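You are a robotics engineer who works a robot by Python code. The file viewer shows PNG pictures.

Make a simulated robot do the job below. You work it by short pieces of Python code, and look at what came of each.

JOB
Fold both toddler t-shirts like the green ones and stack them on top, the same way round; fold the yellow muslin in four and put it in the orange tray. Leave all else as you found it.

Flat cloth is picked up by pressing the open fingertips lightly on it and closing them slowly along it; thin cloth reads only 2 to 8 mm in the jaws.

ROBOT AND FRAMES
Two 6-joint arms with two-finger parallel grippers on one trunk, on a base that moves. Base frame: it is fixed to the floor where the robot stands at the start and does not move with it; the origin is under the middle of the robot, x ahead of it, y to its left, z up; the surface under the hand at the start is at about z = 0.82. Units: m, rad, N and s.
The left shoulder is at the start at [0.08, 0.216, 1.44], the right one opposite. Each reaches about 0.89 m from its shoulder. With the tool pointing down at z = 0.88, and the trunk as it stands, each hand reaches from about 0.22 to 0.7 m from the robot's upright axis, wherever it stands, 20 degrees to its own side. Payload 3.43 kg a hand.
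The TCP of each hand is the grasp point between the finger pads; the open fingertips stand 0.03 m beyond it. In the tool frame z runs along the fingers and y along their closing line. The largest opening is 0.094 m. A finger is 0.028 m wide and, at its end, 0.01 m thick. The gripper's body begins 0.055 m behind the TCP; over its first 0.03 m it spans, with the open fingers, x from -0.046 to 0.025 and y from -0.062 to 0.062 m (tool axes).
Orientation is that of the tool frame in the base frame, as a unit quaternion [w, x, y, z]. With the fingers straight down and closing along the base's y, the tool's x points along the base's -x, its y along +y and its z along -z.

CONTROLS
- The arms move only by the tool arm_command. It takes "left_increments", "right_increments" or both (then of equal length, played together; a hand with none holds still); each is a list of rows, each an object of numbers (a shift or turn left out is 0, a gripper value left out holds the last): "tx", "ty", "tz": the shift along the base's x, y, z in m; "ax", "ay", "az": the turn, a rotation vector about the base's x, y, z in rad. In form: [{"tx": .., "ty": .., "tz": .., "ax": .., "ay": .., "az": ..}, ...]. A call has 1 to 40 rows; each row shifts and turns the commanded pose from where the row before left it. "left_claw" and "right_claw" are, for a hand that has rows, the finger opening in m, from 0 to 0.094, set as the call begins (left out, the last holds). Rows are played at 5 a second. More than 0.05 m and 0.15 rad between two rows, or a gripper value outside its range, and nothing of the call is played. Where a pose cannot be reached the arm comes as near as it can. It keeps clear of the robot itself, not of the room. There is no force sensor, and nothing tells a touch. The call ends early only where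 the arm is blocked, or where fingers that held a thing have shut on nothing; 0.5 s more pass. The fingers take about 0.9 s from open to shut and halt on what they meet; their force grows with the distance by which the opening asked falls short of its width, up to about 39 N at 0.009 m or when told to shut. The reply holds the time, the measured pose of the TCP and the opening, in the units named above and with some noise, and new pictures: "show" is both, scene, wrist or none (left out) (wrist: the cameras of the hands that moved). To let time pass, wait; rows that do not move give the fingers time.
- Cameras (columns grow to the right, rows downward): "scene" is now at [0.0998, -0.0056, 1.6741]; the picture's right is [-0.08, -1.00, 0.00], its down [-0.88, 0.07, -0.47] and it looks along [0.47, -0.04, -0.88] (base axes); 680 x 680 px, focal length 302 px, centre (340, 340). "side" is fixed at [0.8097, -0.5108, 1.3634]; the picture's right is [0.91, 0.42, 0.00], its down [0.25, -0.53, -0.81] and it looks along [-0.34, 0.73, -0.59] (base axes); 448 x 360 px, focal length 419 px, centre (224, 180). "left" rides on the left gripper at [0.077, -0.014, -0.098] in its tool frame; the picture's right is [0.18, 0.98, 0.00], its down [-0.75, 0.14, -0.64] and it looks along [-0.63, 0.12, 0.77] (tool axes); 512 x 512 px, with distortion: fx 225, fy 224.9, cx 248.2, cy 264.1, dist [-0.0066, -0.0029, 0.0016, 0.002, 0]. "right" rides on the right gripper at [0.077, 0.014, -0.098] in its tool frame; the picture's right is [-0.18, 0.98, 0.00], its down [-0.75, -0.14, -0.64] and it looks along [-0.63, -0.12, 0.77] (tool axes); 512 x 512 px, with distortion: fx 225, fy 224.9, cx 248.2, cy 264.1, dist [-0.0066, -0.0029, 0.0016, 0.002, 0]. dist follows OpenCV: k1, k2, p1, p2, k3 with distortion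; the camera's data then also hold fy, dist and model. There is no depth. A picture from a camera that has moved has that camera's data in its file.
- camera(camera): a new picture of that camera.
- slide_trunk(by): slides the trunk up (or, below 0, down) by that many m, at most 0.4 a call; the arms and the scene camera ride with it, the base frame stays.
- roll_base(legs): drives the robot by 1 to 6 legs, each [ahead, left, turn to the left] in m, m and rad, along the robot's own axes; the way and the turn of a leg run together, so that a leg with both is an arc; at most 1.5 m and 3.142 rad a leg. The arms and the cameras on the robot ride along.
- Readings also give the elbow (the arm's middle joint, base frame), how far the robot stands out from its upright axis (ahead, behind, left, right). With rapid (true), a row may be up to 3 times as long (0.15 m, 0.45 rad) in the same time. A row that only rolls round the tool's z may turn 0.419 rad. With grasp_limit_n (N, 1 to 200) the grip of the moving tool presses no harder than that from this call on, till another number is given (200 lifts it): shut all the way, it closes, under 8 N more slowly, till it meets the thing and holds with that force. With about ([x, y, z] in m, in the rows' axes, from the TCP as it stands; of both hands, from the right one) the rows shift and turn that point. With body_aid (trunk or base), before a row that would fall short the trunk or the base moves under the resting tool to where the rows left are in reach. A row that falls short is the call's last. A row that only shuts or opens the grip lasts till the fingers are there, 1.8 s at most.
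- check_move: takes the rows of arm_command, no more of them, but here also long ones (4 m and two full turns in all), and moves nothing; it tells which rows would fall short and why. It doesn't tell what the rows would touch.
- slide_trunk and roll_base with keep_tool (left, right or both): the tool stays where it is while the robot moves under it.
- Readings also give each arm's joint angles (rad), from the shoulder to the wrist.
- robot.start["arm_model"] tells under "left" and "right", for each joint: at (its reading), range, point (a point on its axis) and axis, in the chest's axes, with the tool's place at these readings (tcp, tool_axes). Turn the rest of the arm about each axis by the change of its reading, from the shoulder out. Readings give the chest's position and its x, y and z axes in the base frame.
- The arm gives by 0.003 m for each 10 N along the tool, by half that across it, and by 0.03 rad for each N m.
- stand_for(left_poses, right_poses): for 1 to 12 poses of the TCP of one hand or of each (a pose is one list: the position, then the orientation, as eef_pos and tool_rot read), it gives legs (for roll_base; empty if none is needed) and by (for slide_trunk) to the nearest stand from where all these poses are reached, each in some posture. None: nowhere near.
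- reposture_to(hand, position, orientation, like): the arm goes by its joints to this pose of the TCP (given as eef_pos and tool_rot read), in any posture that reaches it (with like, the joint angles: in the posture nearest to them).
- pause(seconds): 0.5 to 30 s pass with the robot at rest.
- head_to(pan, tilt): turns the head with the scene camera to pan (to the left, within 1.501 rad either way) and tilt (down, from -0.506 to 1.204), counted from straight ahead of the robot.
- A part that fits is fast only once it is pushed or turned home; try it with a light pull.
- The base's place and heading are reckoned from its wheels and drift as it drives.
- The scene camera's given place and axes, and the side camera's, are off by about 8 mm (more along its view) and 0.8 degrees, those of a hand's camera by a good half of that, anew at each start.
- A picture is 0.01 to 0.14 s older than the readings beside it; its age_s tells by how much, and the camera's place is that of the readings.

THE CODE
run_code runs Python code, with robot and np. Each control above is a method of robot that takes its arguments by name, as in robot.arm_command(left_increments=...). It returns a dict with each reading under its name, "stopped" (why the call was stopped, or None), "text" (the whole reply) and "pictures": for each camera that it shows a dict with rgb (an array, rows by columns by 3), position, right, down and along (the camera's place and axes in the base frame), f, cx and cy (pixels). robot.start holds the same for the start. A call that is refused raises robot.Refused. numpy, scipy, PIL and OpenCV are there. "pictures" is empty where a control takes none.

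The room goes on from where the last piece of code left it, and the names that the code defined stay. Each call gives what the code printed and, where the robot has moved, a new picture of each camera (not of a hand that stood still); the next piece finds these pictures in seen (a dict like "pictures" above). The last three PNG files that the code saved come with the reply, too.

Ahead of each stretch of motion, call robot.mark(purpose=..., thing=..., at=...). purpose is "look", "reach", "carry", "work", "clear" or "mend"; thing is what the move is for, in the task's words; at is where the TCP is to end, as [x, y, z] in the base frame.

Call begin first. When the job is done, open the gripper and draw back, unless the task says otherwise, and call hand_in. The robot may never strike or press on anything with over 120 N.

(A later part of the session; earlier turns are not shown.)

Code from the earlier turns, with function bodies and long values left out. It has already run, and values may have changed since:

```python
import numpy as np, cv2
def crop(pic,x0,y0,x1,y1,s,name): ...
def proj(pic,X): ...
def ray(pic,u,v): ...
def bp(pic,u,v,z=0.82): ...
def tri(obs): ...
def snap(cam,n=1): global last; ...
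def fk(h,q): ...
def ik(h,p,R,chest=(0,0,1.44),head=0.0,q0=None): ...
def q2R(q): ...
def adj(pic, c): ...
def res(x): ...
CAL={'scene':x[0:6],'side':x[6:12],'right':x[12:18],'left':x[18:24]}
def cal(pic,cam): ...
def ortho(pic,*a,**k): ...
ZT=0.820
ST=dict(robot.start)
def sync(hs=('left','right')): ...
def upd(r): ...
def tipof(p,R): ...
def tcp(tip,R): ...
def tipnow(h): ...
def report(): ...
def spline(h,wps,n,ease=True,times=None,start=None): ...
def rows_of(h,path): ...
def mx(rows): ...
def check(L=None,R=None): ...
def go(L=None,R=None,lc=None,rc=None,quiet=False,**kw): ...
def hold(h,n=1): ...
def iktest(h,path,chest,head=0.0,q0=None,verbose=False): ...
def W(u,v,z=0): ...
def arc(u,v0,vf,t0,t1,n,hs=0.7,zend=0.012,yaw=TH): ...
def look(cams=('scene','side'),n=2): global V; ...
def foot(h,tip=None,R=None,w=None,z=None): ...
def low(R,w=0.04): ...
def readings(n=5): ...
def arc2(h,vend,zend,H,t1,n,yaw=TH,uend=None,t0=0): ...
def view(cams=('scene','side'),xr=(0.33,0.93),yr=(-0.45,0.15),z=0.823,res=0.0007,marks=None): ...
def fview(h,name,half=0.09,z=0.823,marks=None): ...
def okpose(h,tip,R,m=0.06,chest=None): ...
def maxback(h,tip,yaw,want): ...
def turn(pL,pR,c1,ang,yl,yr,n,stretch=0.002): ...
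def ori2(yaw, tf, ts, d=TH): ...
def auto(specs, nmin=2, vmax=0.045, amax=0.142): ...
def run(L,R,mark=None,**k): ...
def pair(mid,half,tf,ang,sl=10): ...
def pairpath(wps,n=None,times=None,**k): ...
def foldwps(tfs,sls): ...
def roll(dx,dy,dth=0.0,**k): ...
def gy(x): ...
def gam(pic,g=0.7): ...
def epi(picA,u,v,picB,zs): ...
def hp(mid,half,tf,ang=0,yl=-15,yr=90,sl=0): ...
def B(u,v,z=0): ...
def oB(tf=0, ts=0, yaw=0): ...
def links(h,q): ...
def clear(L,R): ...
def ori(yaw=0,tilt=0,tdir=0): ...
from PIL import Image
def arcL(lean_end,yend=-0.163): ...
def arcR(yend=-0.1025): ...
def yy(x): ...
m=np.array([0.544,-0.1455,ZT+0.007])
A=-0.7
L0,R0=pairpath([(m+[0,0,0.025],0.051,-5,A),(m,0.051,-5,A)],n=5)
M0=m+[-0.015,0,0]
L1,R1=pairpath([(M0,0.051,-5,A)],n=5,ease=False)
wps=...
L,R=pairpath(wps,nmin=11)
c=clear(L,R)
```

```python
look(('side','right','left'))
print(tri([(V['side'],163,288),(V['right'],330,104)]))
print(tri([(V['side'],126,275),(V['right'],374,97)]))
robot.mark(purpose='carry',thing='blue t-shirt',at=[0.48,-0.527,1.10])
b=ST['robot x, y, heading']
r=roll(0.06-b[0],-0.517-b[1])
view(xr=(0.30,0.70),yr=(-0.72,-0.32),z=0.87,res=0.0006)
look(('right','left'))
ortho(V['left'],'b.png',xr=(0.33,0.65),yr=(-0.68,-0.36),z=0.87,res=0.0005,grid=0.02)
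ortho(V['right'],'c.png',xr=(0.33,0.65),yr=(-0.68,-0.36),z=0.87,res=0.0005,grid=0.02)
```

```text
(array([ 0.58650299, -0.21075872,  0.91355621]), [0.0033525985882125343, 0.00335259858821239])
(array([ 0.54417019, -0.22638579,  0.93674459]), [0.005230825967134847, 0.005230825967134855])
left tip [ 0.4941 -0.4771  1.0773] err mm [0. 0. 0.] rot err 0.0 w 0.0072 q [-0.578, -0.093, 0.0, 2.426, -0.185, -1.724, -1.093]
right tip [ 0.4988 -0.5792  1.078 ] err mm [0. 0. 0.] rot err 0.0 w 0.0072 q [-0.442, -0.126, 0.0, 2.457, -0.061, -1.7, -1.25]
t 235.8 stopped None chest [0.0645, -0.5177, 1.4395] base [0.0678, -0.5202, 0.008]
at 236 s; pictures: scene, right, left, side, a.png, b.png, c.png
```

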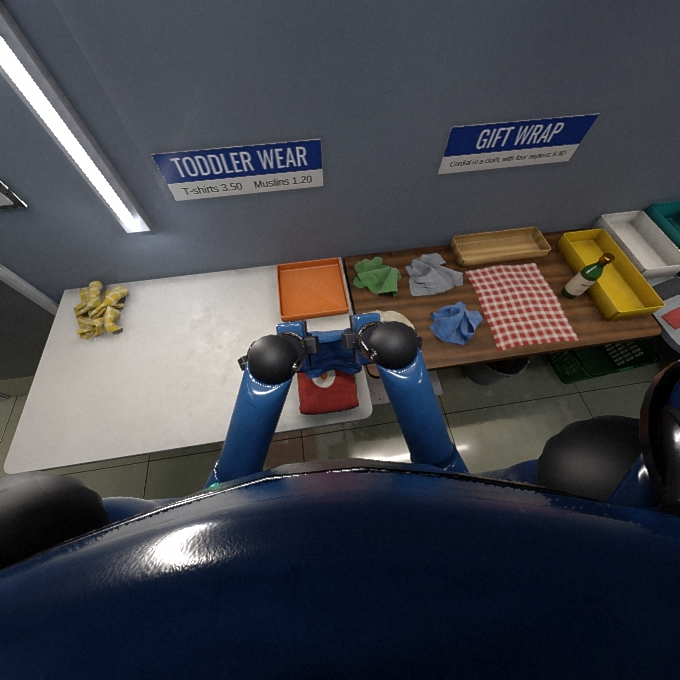

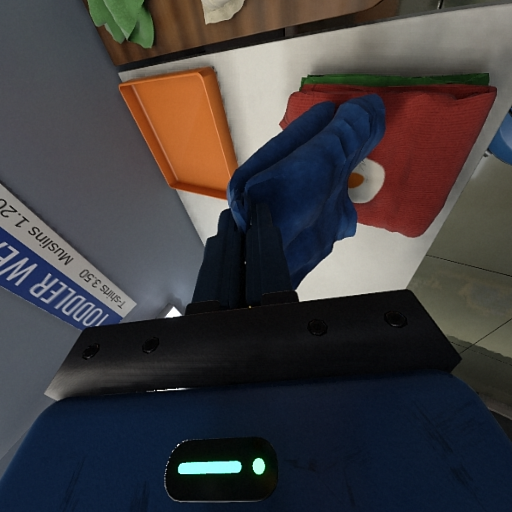

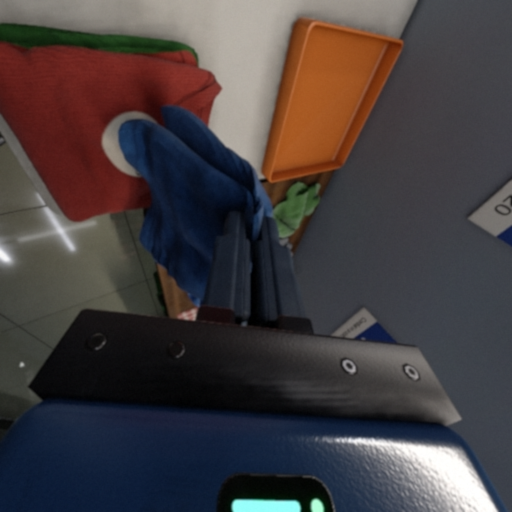

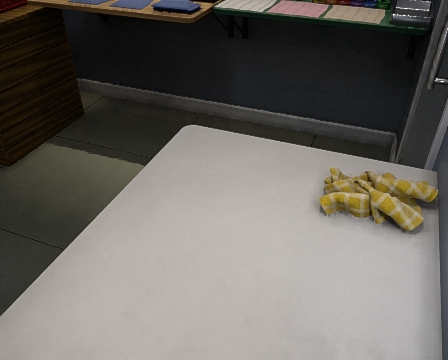

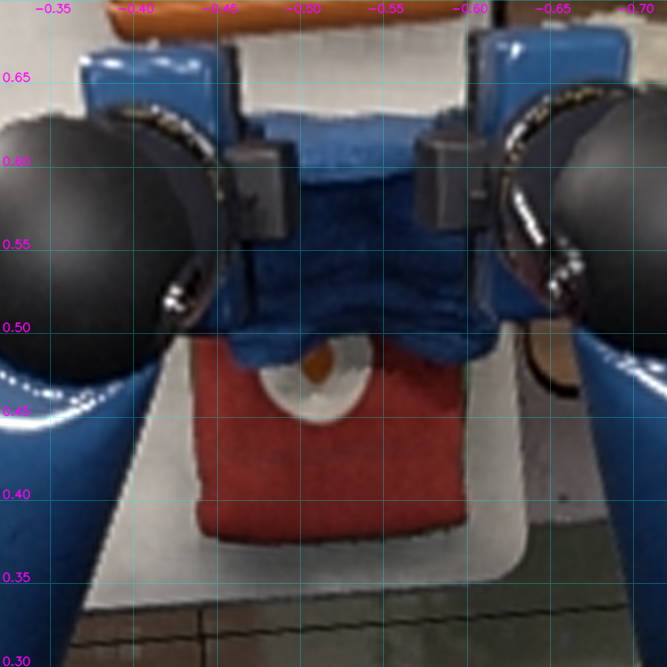

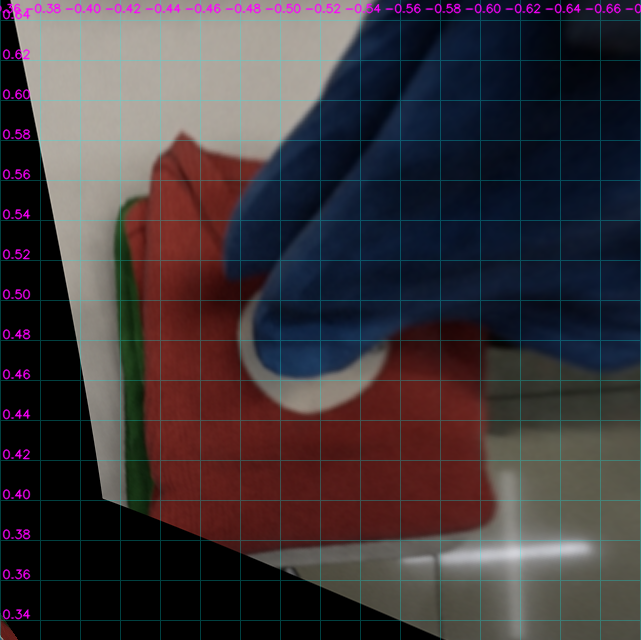

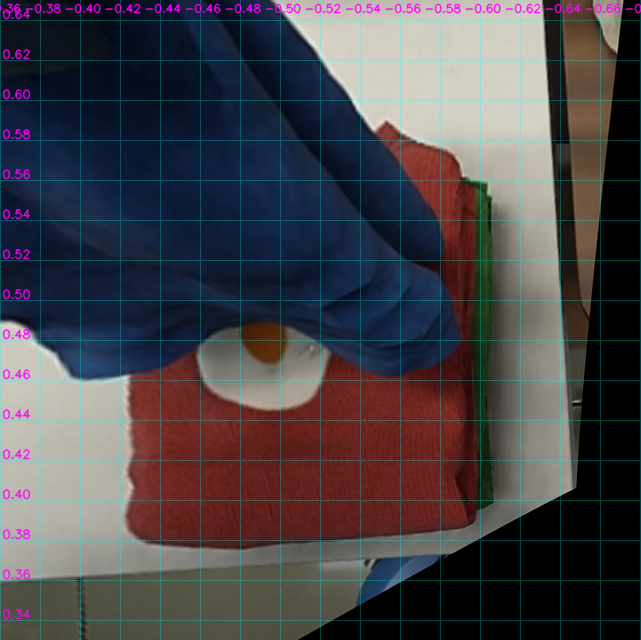

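```python
def gy2(x): return -0.517+(x-0.385)*np.tan(np.radians(3.3))
lay=[(0.56,1.072,36),(0.618,1.038,39),(0.605,1.02,40),(0.555,1.008,42),(0.505,0.981,44),(0.455,0.946,45),(0.419,0.914,45)]
wps=[((x,gy2(x),z),0.051,tf,3.3,10) for x,z,tf in lay]
L,R=pairpath(wps,n=22,times=[1.3,3.0,3.8,5.0,6.2,7.5,8.7])
c=clear(L,R); print(len(L),c.min()); assert c.min()>0.005
r=run(L,R,('carry','blue t-shirt onto the stack'))
view(xr=(0.30,0.70),yr=(-0.72,-0.32),z=0.895,res=0.0006)
```

```text
22 0.058
{'left_increments': (np.float64(0.024), np.float64(0.014)), 'right_increments': (np.float64(0.024), np.float64(0.014))}
every row is in reach
left tip [ 0.4155 -0.4663  0.9138] err mm [-0.5 -2.1 -0.2] rot err 0.005 w 0.0072 q [-0.89, -0.522, 0.0, 2.117, -0.572, -1.007, -0.543]
right tip [ 0.4217 -0.5678  0.9138] err mm [-0.3 -1.8 -0.3] rot err 0.002 w 0.0072 q [-0.787, -0.539, 0.0, 2.124, -0.452, -0.897, -0.75]
t 241.0 stopped None chest [0.064, -0.5197, 1.4395] base [0.0676, -0.5207, 0.008]
at 241 s; pictures: scene, right, left, side, a.png
```

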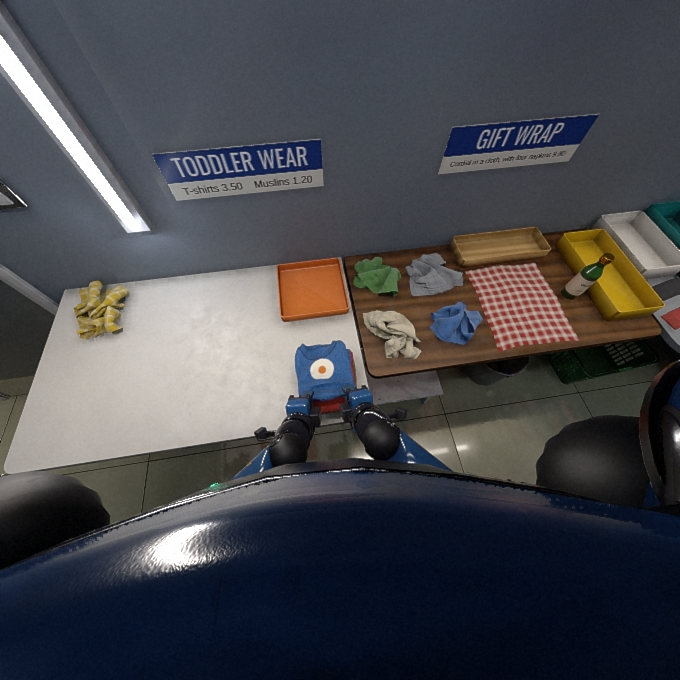

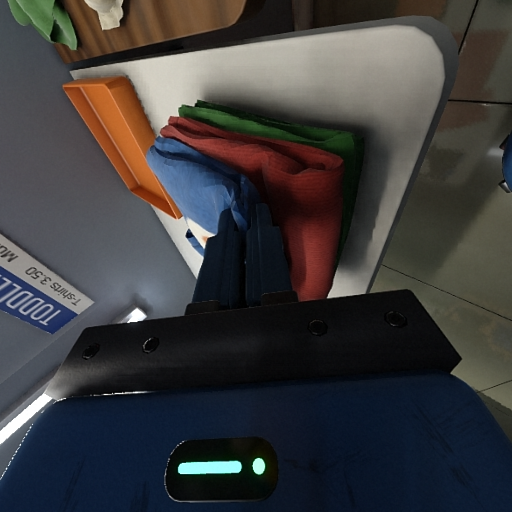

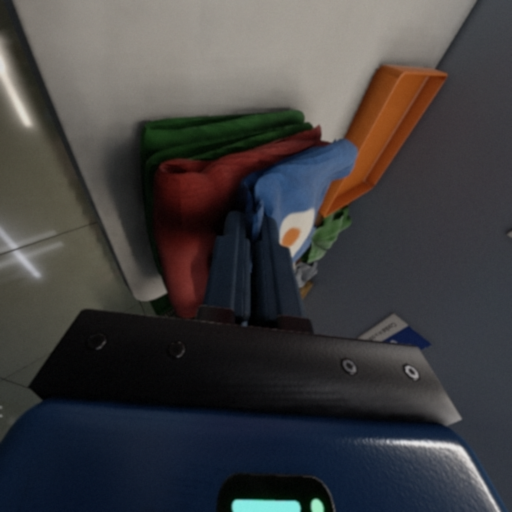

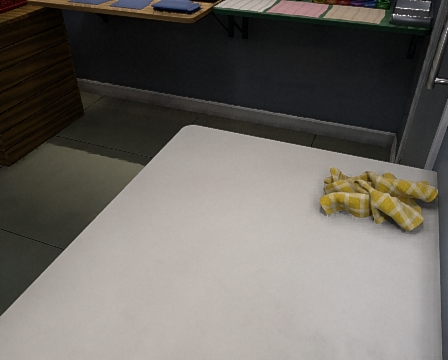

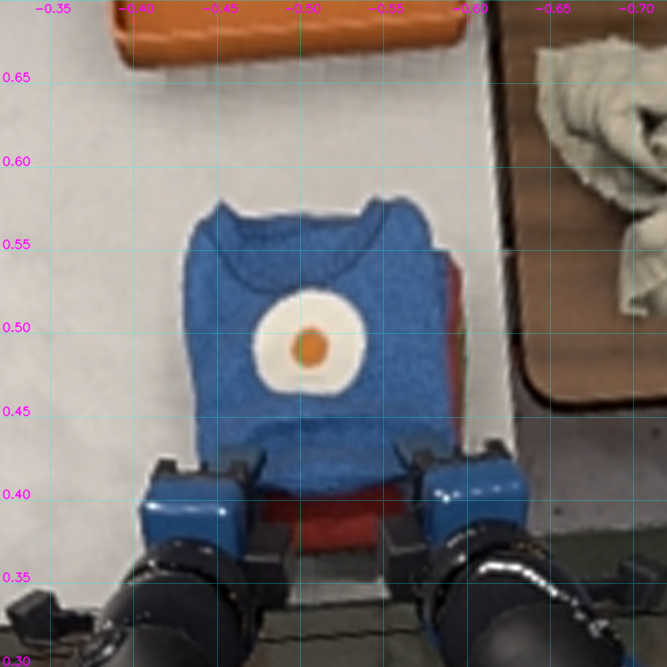

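```python
rel=[(0.417,0.916,40,0.051),(0.392,0.914,24,0.051),(0.349,0.912,8,0.051),(0.342,0.935,10,0.06),(0.38,0.975,19,0.10)]
wps=[((x,gy2(x),z),hf,tf,3.3,10) for x,z,tf,hf in rel]
L,R=pairpath(wps,n=14,times=[1.5,3.3,5.3,6.3,8.2])
c=clear(L,R); print(len(L),c.min()); assert c.min()>0.005
r=run(L,R,('clear','blue t-shirt'),lc=0.03,rc=0.03)
view(xr=(0.30,0.70),yr=(-0.72,-0.32),z=0.90,res=0.0006)
look(('side',),6); crop(V['side'],305,155,448,245,7,'b.png')
```

```text
14 0.058
{'left_increments': (np.float64(0.02), np.float64(0.109)), 'right_increments': (np.float64(0.02), np.float64(0.109))}
every row is in reach
left tip [ 0.3737 -0.4192  0.9754] err mm [-0.5 -1.8  0.4] rot err 0.005 w 0.0304 q [-0.483, -0.475, 0.0, 2.459, -0.014, -1.613, -1.073]
right tip [ 0.3855 -0.6189  0.9754] err mm [-0.3 -1.8  0.4] rot err 0.003 w 0.0304 q [-0.394, -0.447, 0.0, 2.443, 0.054, -1.625, -1.246]
t 244.9 stopped None chest [0.064, -0.5197, 1.4395] base [0.0677, -0.5207, 0.008]
at 245 s; pictures: scene, right, left, side, a.png, b.png
```

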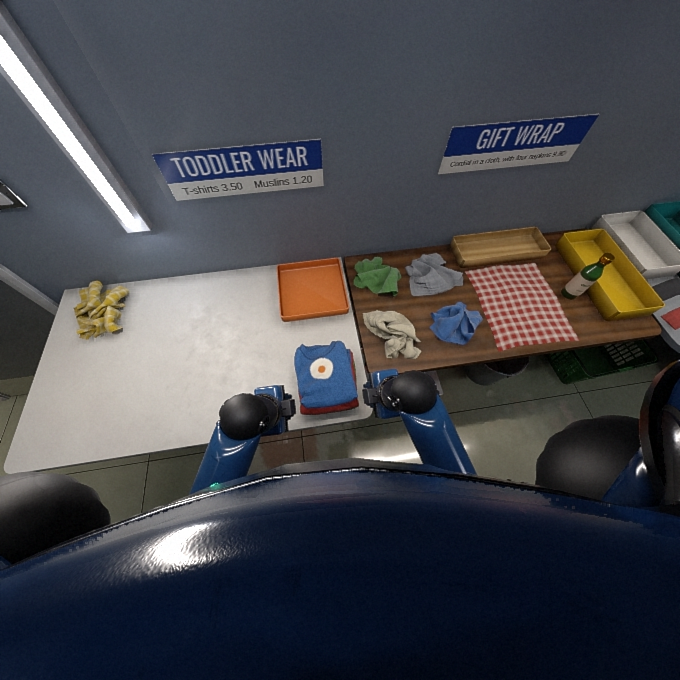

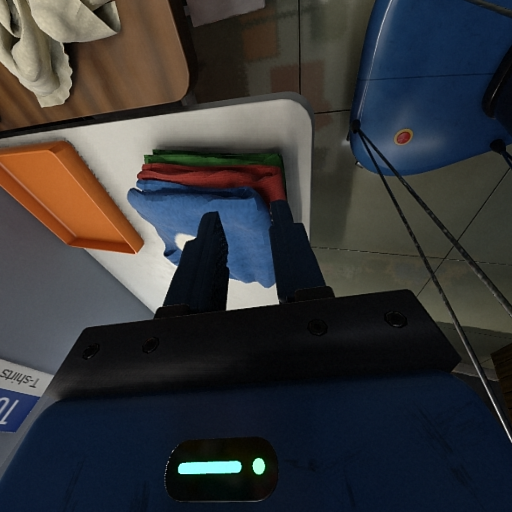

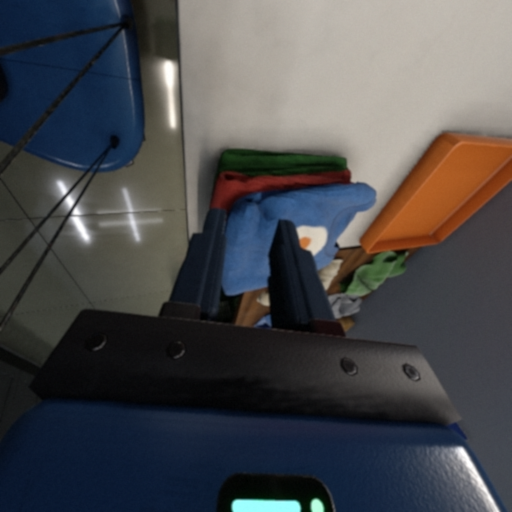

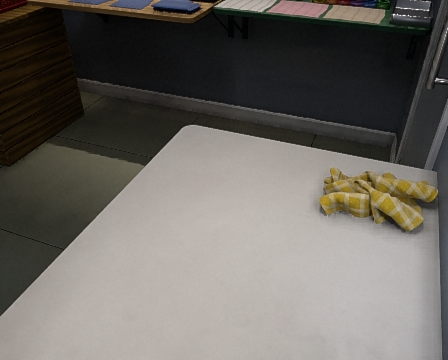

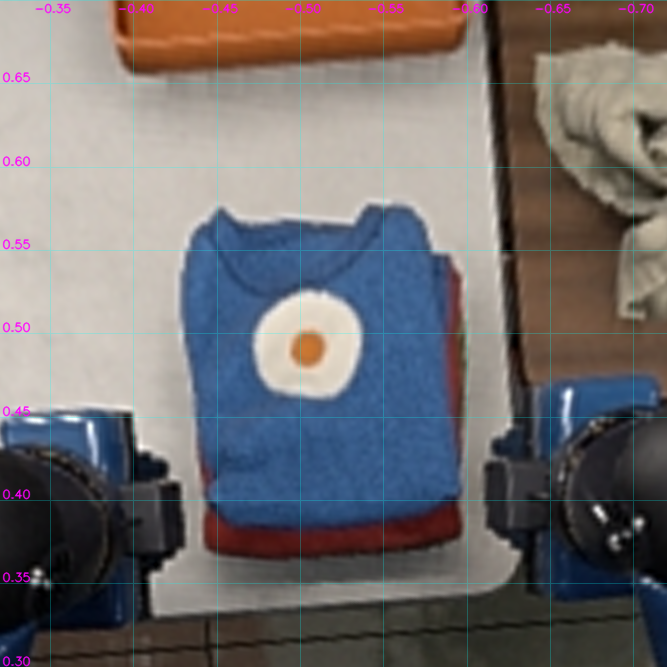

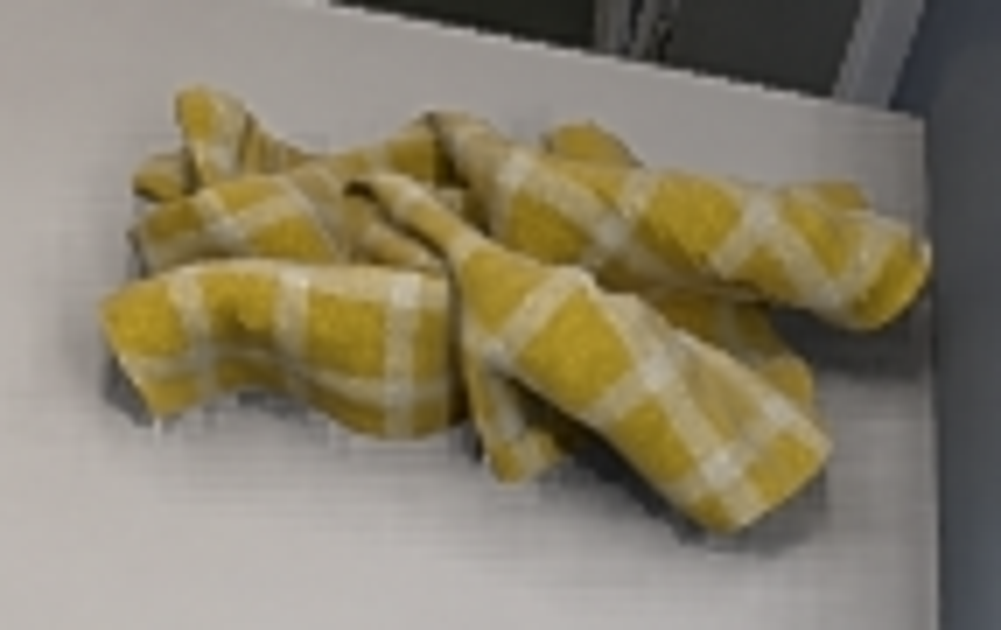

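```python
print({k:v for k,v in ST.items() if 'out' in k or 'elbow' in k or 'robot' in k})
print(list(ST.keys()))
ortho(V['side'],'a.png',xr=(0.65,0.97),yr=(0.07,0.39),z=0.835,res=0.0005,grid=0.02)
```

```text
{'left_elbow': [0.025, -0.243, 1.1], 'right_elbow': [0.032, -0.783, 1.097], 'robot x, y, heading': [0.0677, -0.5207, 0.008], 'stands out': [0.35, 0.38, 0.37, 0.38], "left joints allow a turn about the tool's z of": [1.92, -4.014], "right joints allow a turn about the tool's z of": [4.189, -1.745]}
['stopped', 'text', 't', 'left_eef_pos', 'left_tool_rot', 'left_width', 'left_joint angles', 'left_elbow', 'right_eef_pos', 'right_tool_rot', 'right_width', 'right_joint angles', 'right_elbow', 'trunk travel left (down, up)', 'robot x, y, heading', 'stands out', 'chest position', 'chest axes', 'head pan, tilt', 'pictures', 'arm_model', "left joints allow a turn about the tool's z of", "right joints allow a turn about the tool's z of"]
at 245 s; pictures: a.png
```

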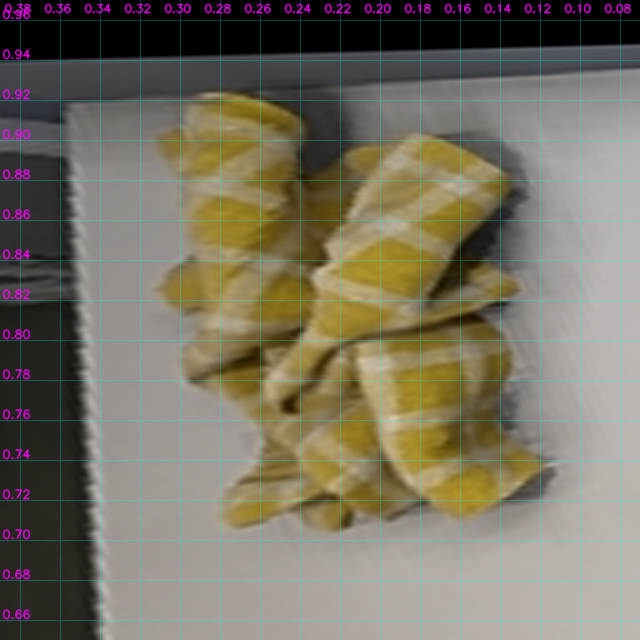

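```python
robot.mark(purpose='reach',thing='yellow muslin',at=[0.43,0.29,1.0])
b=ST['robot x, y, heading']
r=roll(0.125-b[0],0.19-b[1])
look(('scene','side'),6)
ortho(V['scene'],'a.png',xr=(0.65,0.97),yr=(0.07,0.39),z=0.835,res=0.0005,grid=0.02)
```

```text
left tip [0.4326 0.2911 0.9754] err mm [0. 0. 0.] rot err 0.0 w 0.0304 q [-0.485, -0.475, 0.0, 2.459, -0.016, -1.613, -1.073]
right tip [0.4447 0.0913 0.9752] err mm [0. 0. 0.] rot err 0.0 w 0.0304 q [-0.396, -0.447, 0.0, 2.443, 0.054, -1.625, -1.244]
t 249.5 stopped None chest [0.123, 0.1894, 1.4395] base [0.1214, 0.1931, 0.013]
at 250 s; pictures: scene, right, left, side, a.png
```

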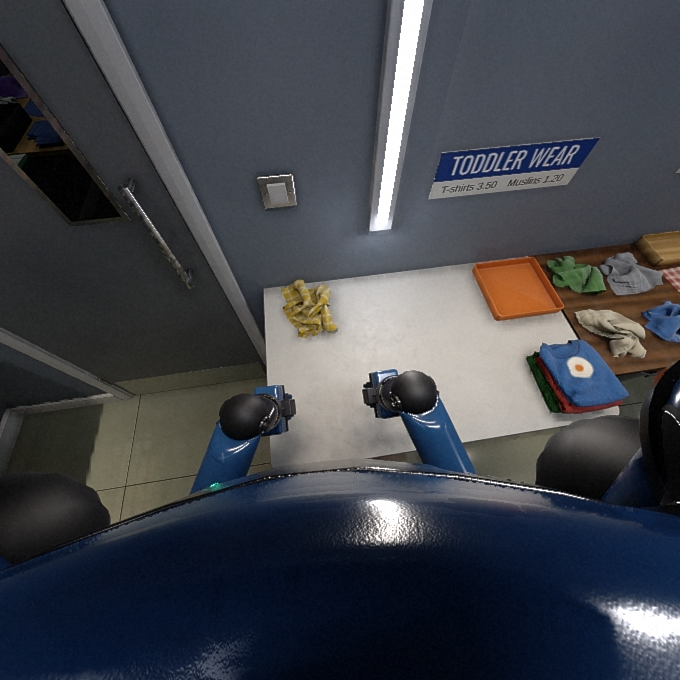

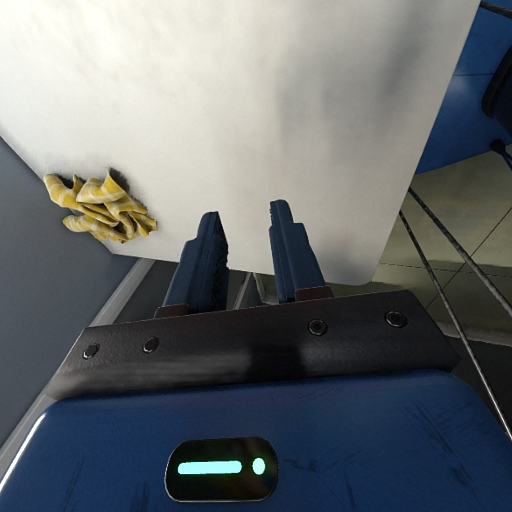

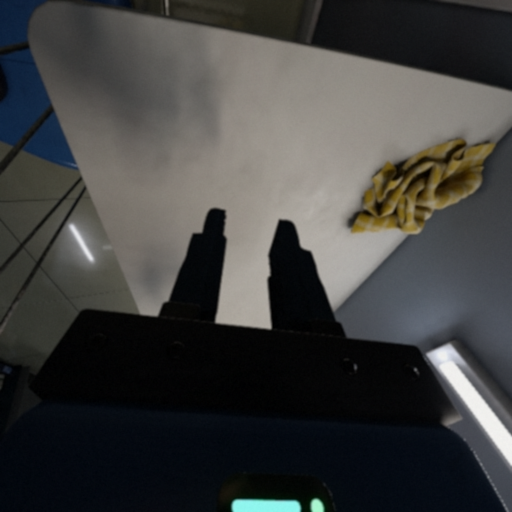

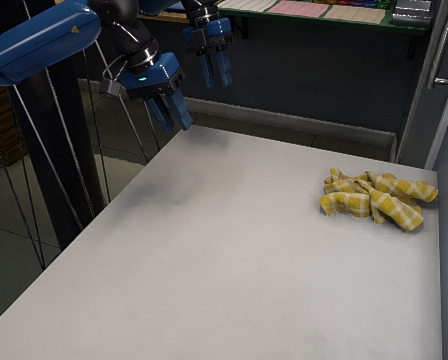

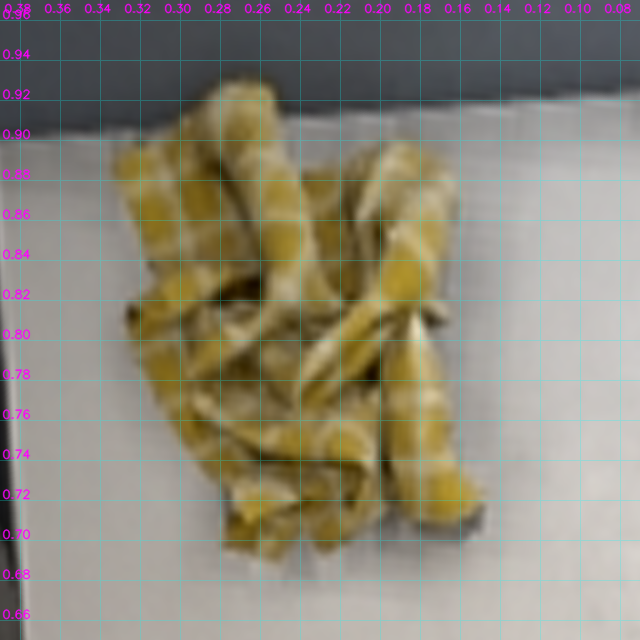

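```python
look(('scene','side','left','right'),8)
crop(gam(V['left'],0.7),340,125,505,245,6,'a.png')
crop(gam(V['right'],0.8),35,155,170,255,7,'b.png')
crop(gam(V['scene'],0.9),272,270,348,346,11,'c.png')
print(CAL)
```

```text
{'scene': array([ 0.00320558, -0.00211067, -0.0094745 , -0.00178788,  0.00409261,
        0.00650024]), 'side': array([ 0.00118261,  0.0044938 ,  0.00462145, -0.00392188,  0.00286269,
       -0.00079822]), 'right': array([-0.00014238,  0.00200239,  0.00493465, -0.00354679, -0.00203608,
        0.00069047]), 'left': array([ 0.00068553, -0.00204581,  0.00079799,  0.00239236,  0.00127496,
        0.00273031])}
at 250 s; pictures: a.png, b.png, c.png
```

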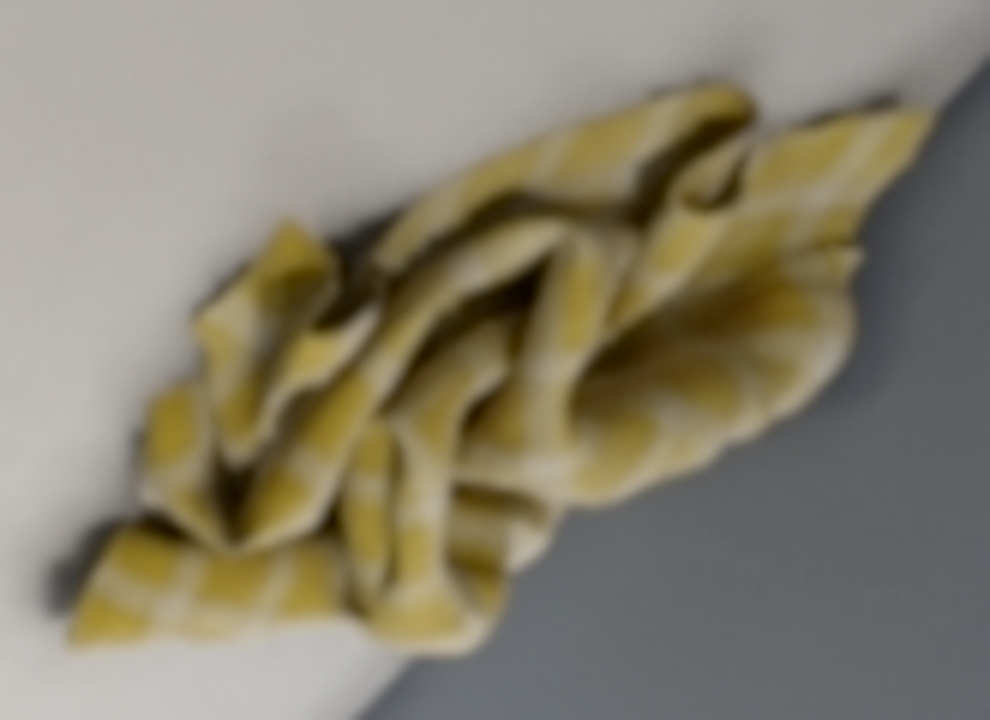

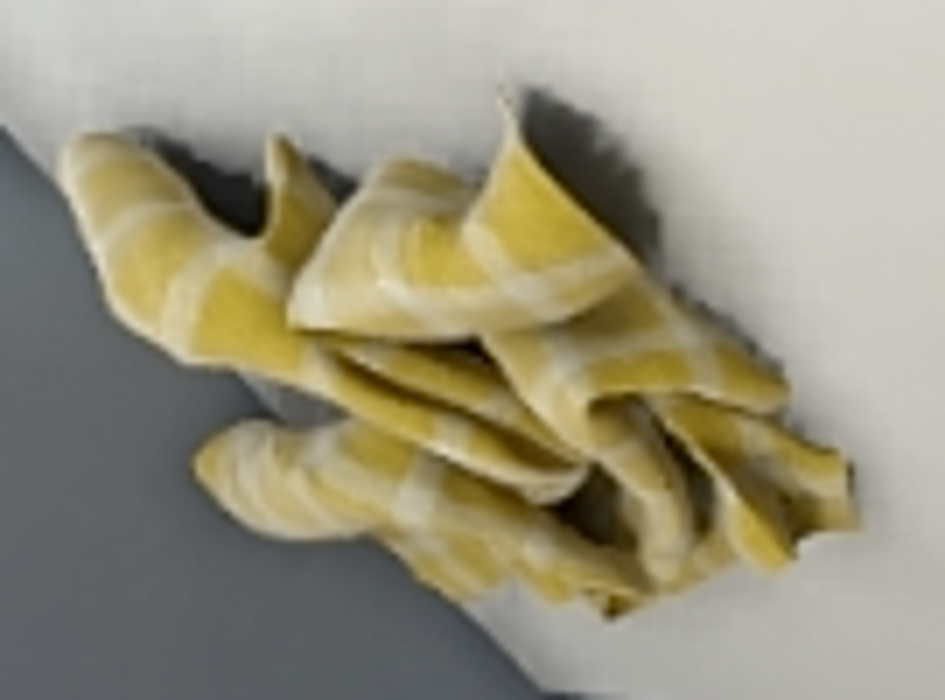

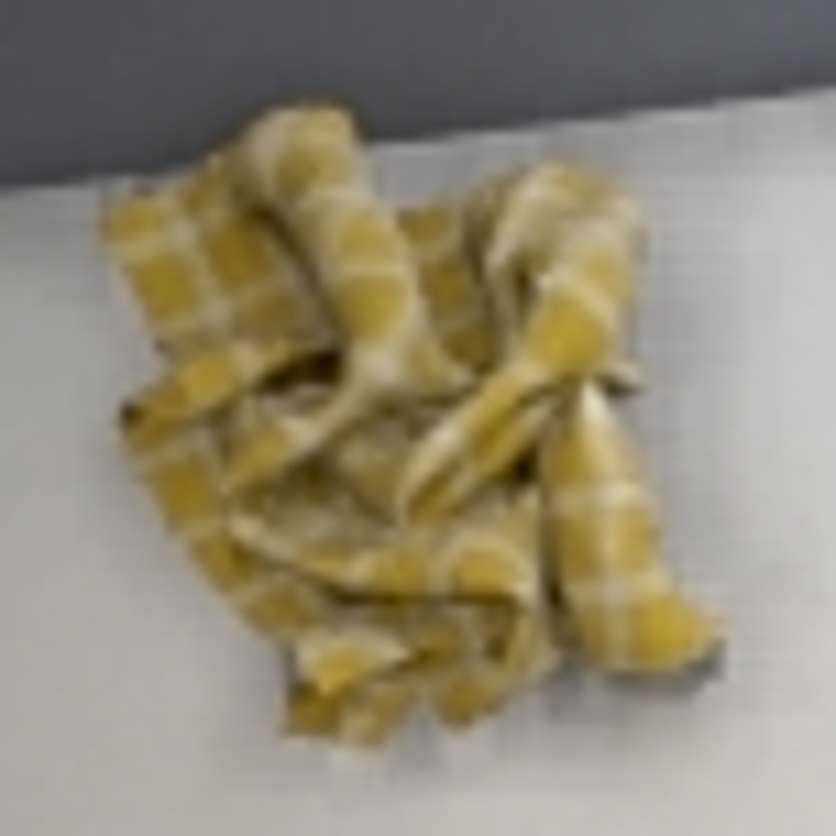

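```python
print('NR',tri([(V['right'],107.1,167.9),(V['scene'],337.5,327.3)]))
print('NR side',bp(V['side'],327.9,215.7,0.822), bp(V['right'],107.1,167.9,0.822))
print('arch',tri([(V['right'],35+640/7,155+265/7),(V['left'],351.7,232.5)]))
print('NL',tri([(V['left'],388.3,161.3),(V['scene'],297.5,336.8),(V['right'],157.6,230.3)]))
print('FL',tri([(V['left'],340+935/6,125+110/6),(V['scene'],272+103/11,270+215/11)]))
for h in ('left','right'):
    print(h,np.round(proj(V['side'],np.array(foot(h)))[0],1).tolist())
im=Image.fromarray(V['side']['rgb'][0:150,120:270]).resize((900,900),Image.BICUBIC)
from PIL import ImageDraw
d=ImageDraw.Draw(im)
for h in ('left','right'):
    for u,v in proj(V['side'],np.array(foot(h)))[0]:
        x,y=(u+0.5-120)*6,(v+0.5)*6; d.ellipse([x-3,y-3,x+3,y+3],outline='yellow')
im.save('a.png')
```

```text
NR (array([0.72898249, 0.14640457, 0.82592258]), [0.002931779656045216, 0.0029317796560453485])
NR side [0.73677154 0.1307271  0.822     ] [0.73744233 0.14737817 0.822     ]
arch (array([0.69688762, 0.17216942, 0.85279649]), [0.00444339601326919, 0.0044433960132693314])
NL (array([0.71110414, 0.28344516, 0.81895516]), [0.004979440299265543, 0.005256558205921362, 0.0020071992287748652])
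FL (array([0.89232724, 0.33795157, 0.83622309]), [0.0052254070212532895, 0.0052254070212531456])
left [[212.1, 85.7], [208.2, 86.4], [224.1, 83.5], [228.1, 82.7], [217.5, 83.0], [213.7, 83.7], [229.2, 80.8], [233.2, 80.1]]
right [[190.8, 118.1], [195.3, 117.4], [177.5, 120.1], [173.2, 120.8], [185.4, 127.1], [189.9, 126.4], [171.8, 129.0], [167.5, 129.6]]
at 250 s; pictures: a.png
```

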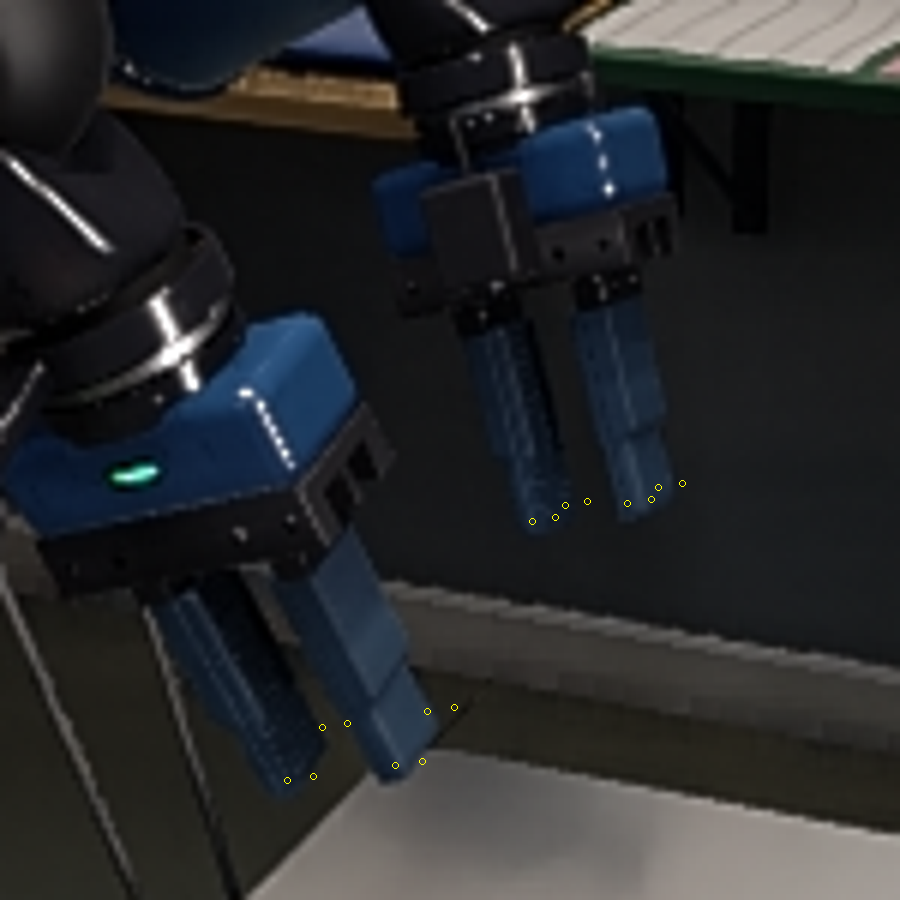

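```python
SOFF=np.array([0.001,0.013,0.0])
def cal(pic,cam):
    p=adj(pic,CAL[cam])
    if cam=='side': p['position']=p['position']+SOFF
    return p
hl=(np.array([0.69,0.29,0.885]),ori2(-90,6,-8,0)); hr=(np.array([0.705,0.135,0.89]),ori2(90,6,10,0))
L,R=auto({'left':([(np.array([0.58,0.29,0.94]),ori2(-89,12,-9,0)),hl],None),'right':([(np.array([0.59,0.115,0.945]),ori2(91,12,10,0)),hr],None)},nmin=8)
c=clear(L,R); print(len(L),c.min()); assert c.min()>0.005
r=run(L,R,('reach','yellow muslin, corners'),lc=0.035,rc=0.035)
look(('scene','side','left','right'),6)
crop(gam(V['left'],0.7),190,90,470,370,3.3,'a.png')
crop(gam(V['right'],0.8),60,110,340,390,3.3,'b.png')
```

```text
8 0.108
{'left_increments': (np.float64(0.043), np.float64(0.037)), 'right_increments': (np.float64(0.044), np.float64(0.037))}
every row is in reach
left tip [0.69   0.2913 0.8849] err mm [ 0.   1.3 -0.1] rot err 0.002 w 0.0353 q [-0.185, 0.328, 0.0, 1.384, 0.122, -1.583, -1.393]
right tip [0.7056 0.1359 0.8897] err mm [ 0.6  1.  -0.3] rot err 0.006 w 0.0353 q [-0.237, 0.387, 0.0, 1.307, 0.141, -1.552, -1.33]
t 252.3 stopped None chest [0.1236, 0.1912, 1.4395] base [0.1215, 0.1934, 0.013]
at 252 s; pictures: scene, right, left, side, a.png, b.png
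```

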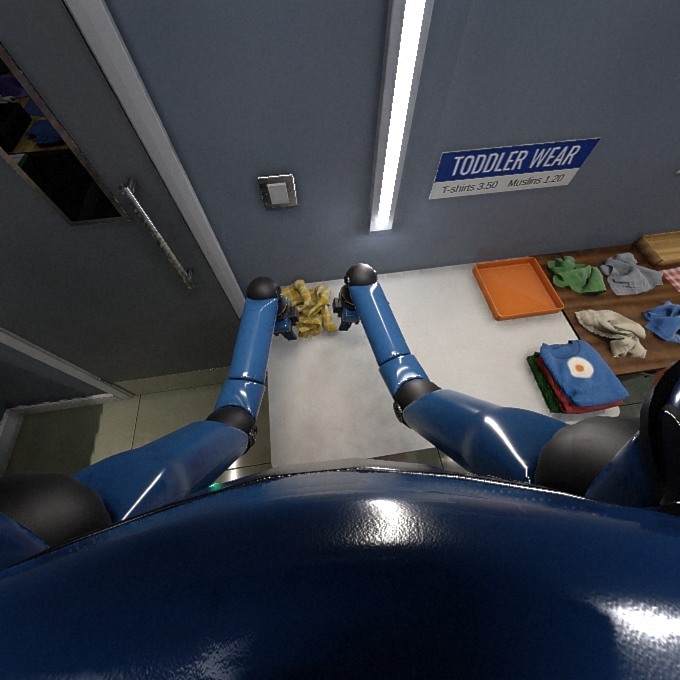

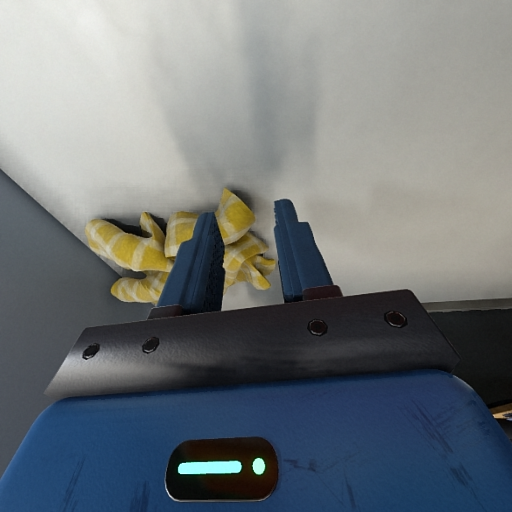

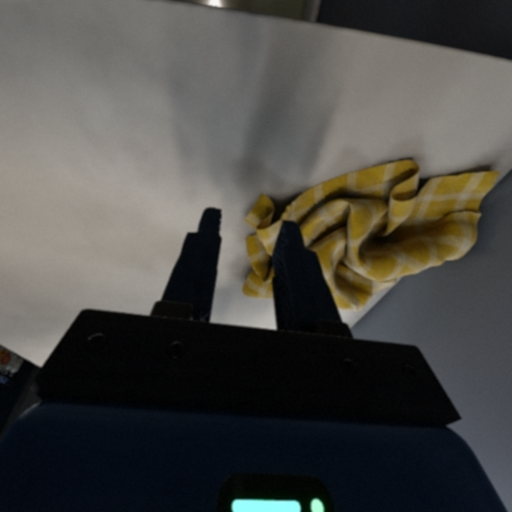

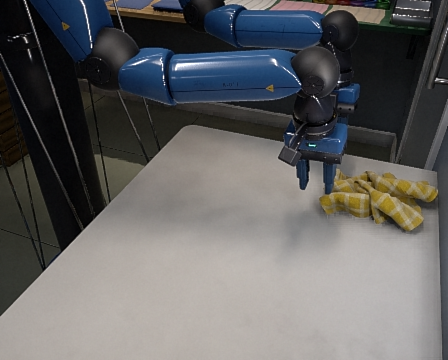

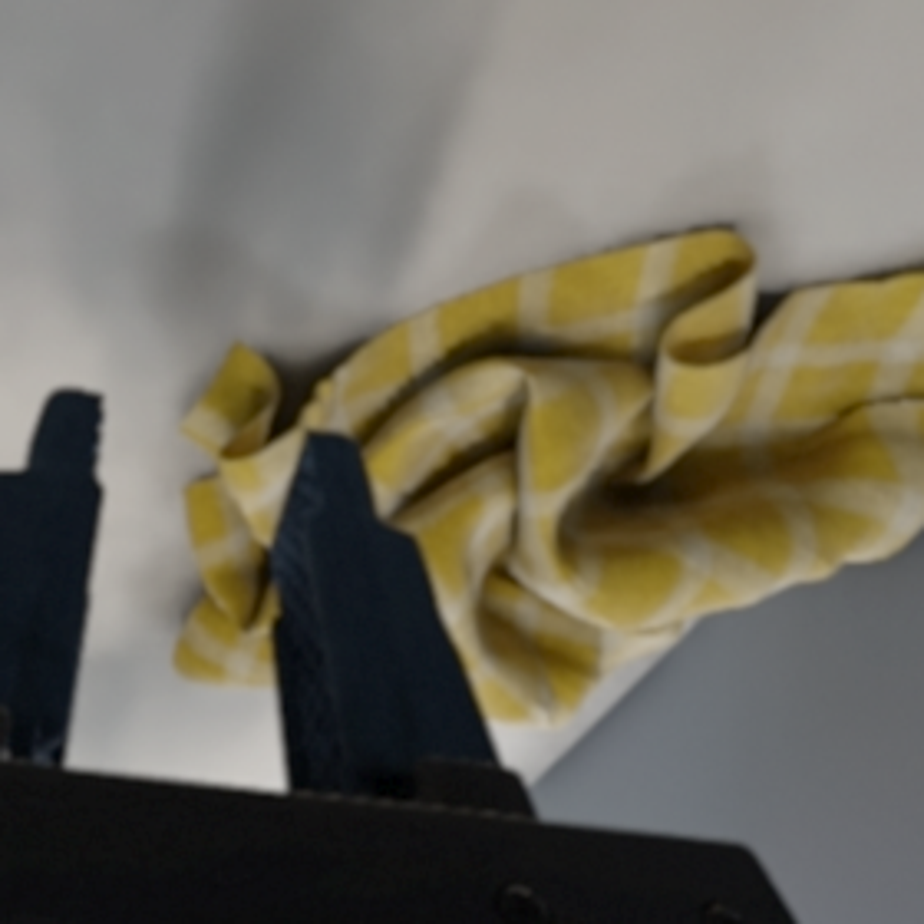

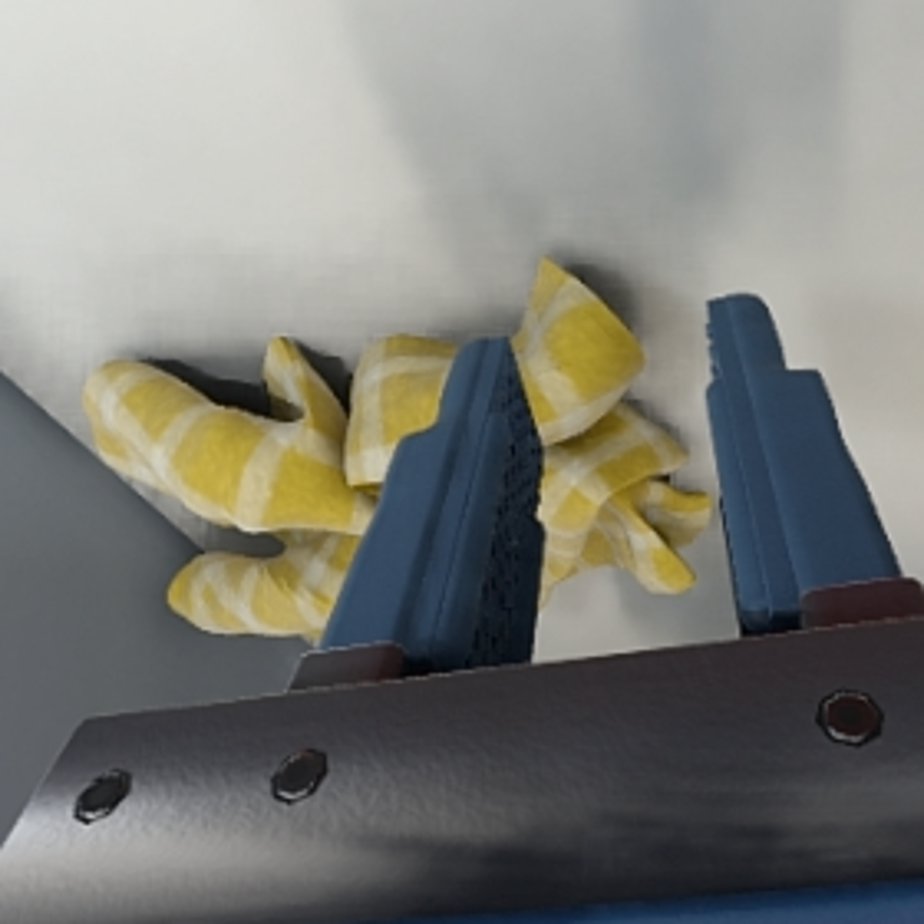

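```python
def lp(x,y): return (190+x/3.3-0.5+0.15,90+y/3.3-0.5+0.15)
def rp(x,y): return (60+x/3.3-0.35,110+y/3.3-0.35)
print('NLc',bp(V['left'],*lp(240,343),0.822), tri([(V['left'],*lp(240,343)),(V['right'],*rp(712,545))]))
print('NL near pt',bp(V['left'],*lp(183,430),0.822), tri([(V['left'],*lp(183,430)),(V['right'],*rp(711,493))]))
print('stand',tri([(V['left'],*lp(222,460)),(V['right'],*rp(695,578))]))
print('lobe',tri([(V['left'],*lp(185,487)),(V['right'],*rp(688,460))]))
print('arch',tri([(V['left'],*lp(175,660)),(V['right'],*rp(645,362))]))
print('NRc',tri([(V['right'],*rp(546,256)),(V['side'],327.9,215.7)]),bp(V['right'],*rp(546,256),0.822))
ortho(gam(V['left'],0.65),'a.png',xr=(0.67,0.79),yr=(0.21,0.33),z=0.825,res=0.00016,grid=0.01)
ortho(gam(V['right'],0.9),'b.png',xr=(0.67,0.79),yr=(0.11,0.23),z=0.832,res=0.00016,grid=0.01)
crop(gam(V['right'],0.9),205,175,290,300,7,'c.png')
```

```text
NLc [0.70989693 0.28527261 0.822     ] (array([0.70584399, 0.2845916 , 0.82045747]), [0.004327340042884234, 0.004327340042884463])
NL near pt [0.69976018 0.25509655 0.822     ] (array([0.69976238, 0.25292177, 0.81906152]), [0.0005875155666955263, 0.0005875155666957477])
stand (array([0.7062748 , 0.2660295 , 0.84760422]), [7.71100981388243e-05, 7.711009813884723e-05])
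lobe (array([0.70490679, 0.23212042, 0.82091531]), [0.0004056722106078027, 0.00040567221060785184])
arch (array([0.70973074, 0.16929383, 0.84341388]), [0.00048599343546898704, 0.0004859934354690805])
NRc (array([0.73650335, 0.15173933, 0.81487779]), [0.0004581514600837198, 0.0004581514600837553]) [0.73396926 0.14720179 0.822     ]
at 252 s; pictures: a.png, b.png, c.png
```

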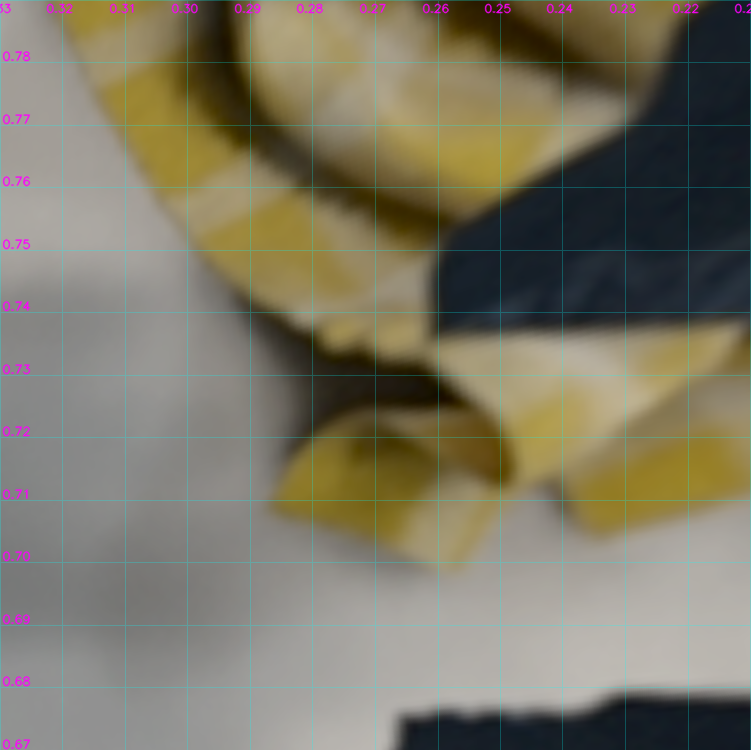

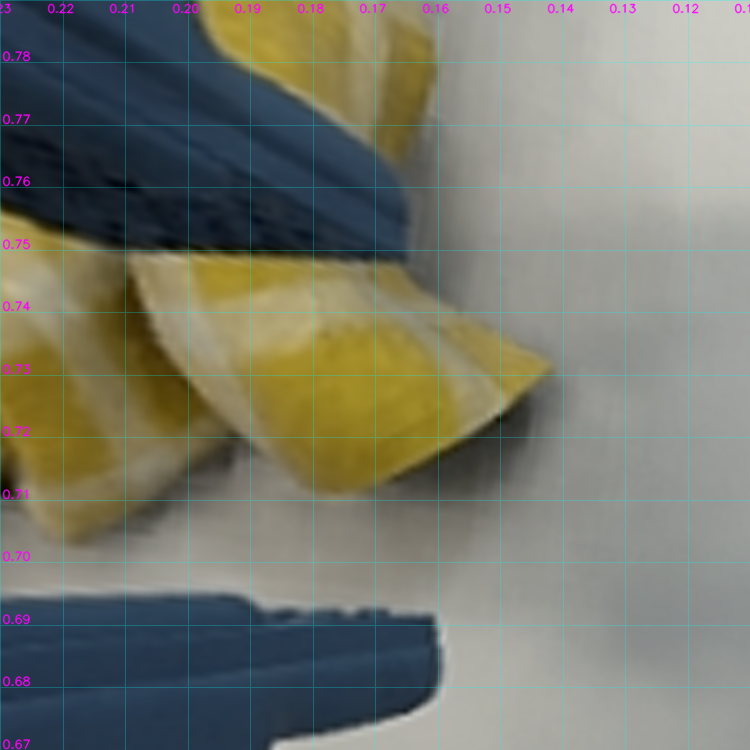

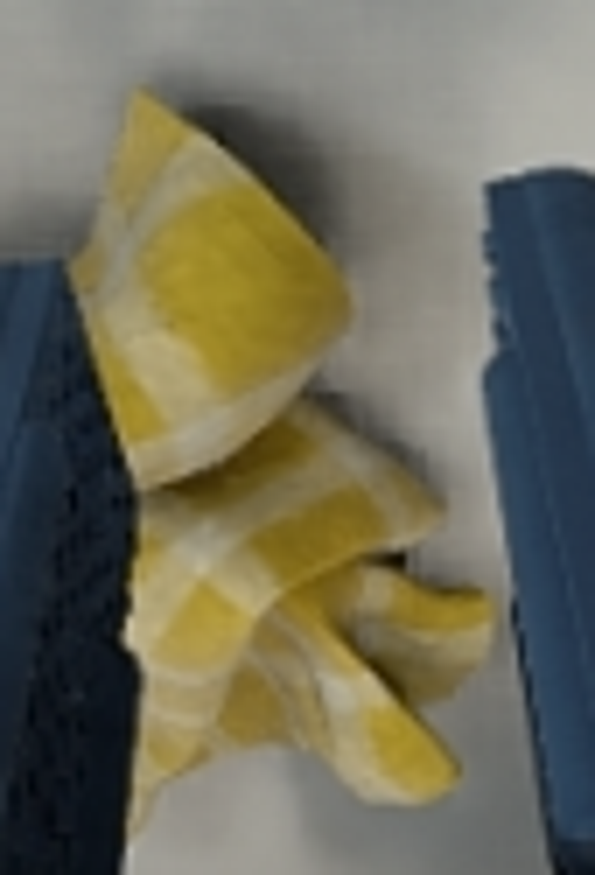

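```python
RL=ori2(-90,0,-3,0); RR=ori2(90,3,8,0)
zl=ZT+0.0012+low(RL,0.026); zr=ZT+0.0007+low(RR,0.034)
wl=[(np.array([0.702,0.307,0.85]),ori2(-90,2,-4,0)),(np.array([0.705,0.304,zl+0.003]),RL),(np.array([0.705,0.283,zl]),RL)]
wr=[(np.array([0.722,0.148,0.865]),ori2(90,4,9,0)),(np.array([0.727,0.152,0.842]),RR),(np.array([0.727,0.153,zr]),RR)]
L=spline('left',wl,9,times=[1,2,3.2]); R=spline('right',wr,9,times=[1,2,3.2])
c=clear(L,R); print(len(L),c.min()); assert c.min()>0.005
r=run(L,R,('reach','yellow muslin, corners'),lc=0.026,rc=0.034)
look(('left','right'),4)
crop(gam(V['left'],0.6),170,140,350,320,5,'a.png')
crop(gam(V['right'],0.7),160,140,340,320,5,'b.png')
```

```text
9 0.07
{'left_increments': (np.float64(0.014), np.float64(0.038)), 'right_increments': (np.float64(0.012), np.float64(0.015))}
every row is in reach
left tip [0.7055 0.2843 0.8213] err mm [ 0.3  1.3 -0.6] rot err 0.006 w 0.0255 q [-0.225, 0.499, 0.0, 0.927, 0.052, -1.408, -1.36]
right tip [0.7271 0.1532 0.8242] err mm [0.1 0.2 0.4] rot err 0.007 w 0.0353 q [-0.267, 0.559, 0.0, 0.827, 0.124, -1.295, -1.333]
t 255.1 stopped None chest [0.1237, 0.1911, 1.4395] base [0.1214, 0.1934, 0.013]
at 255 s; pictures: scene, right, left, side, a.png, b.png
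```

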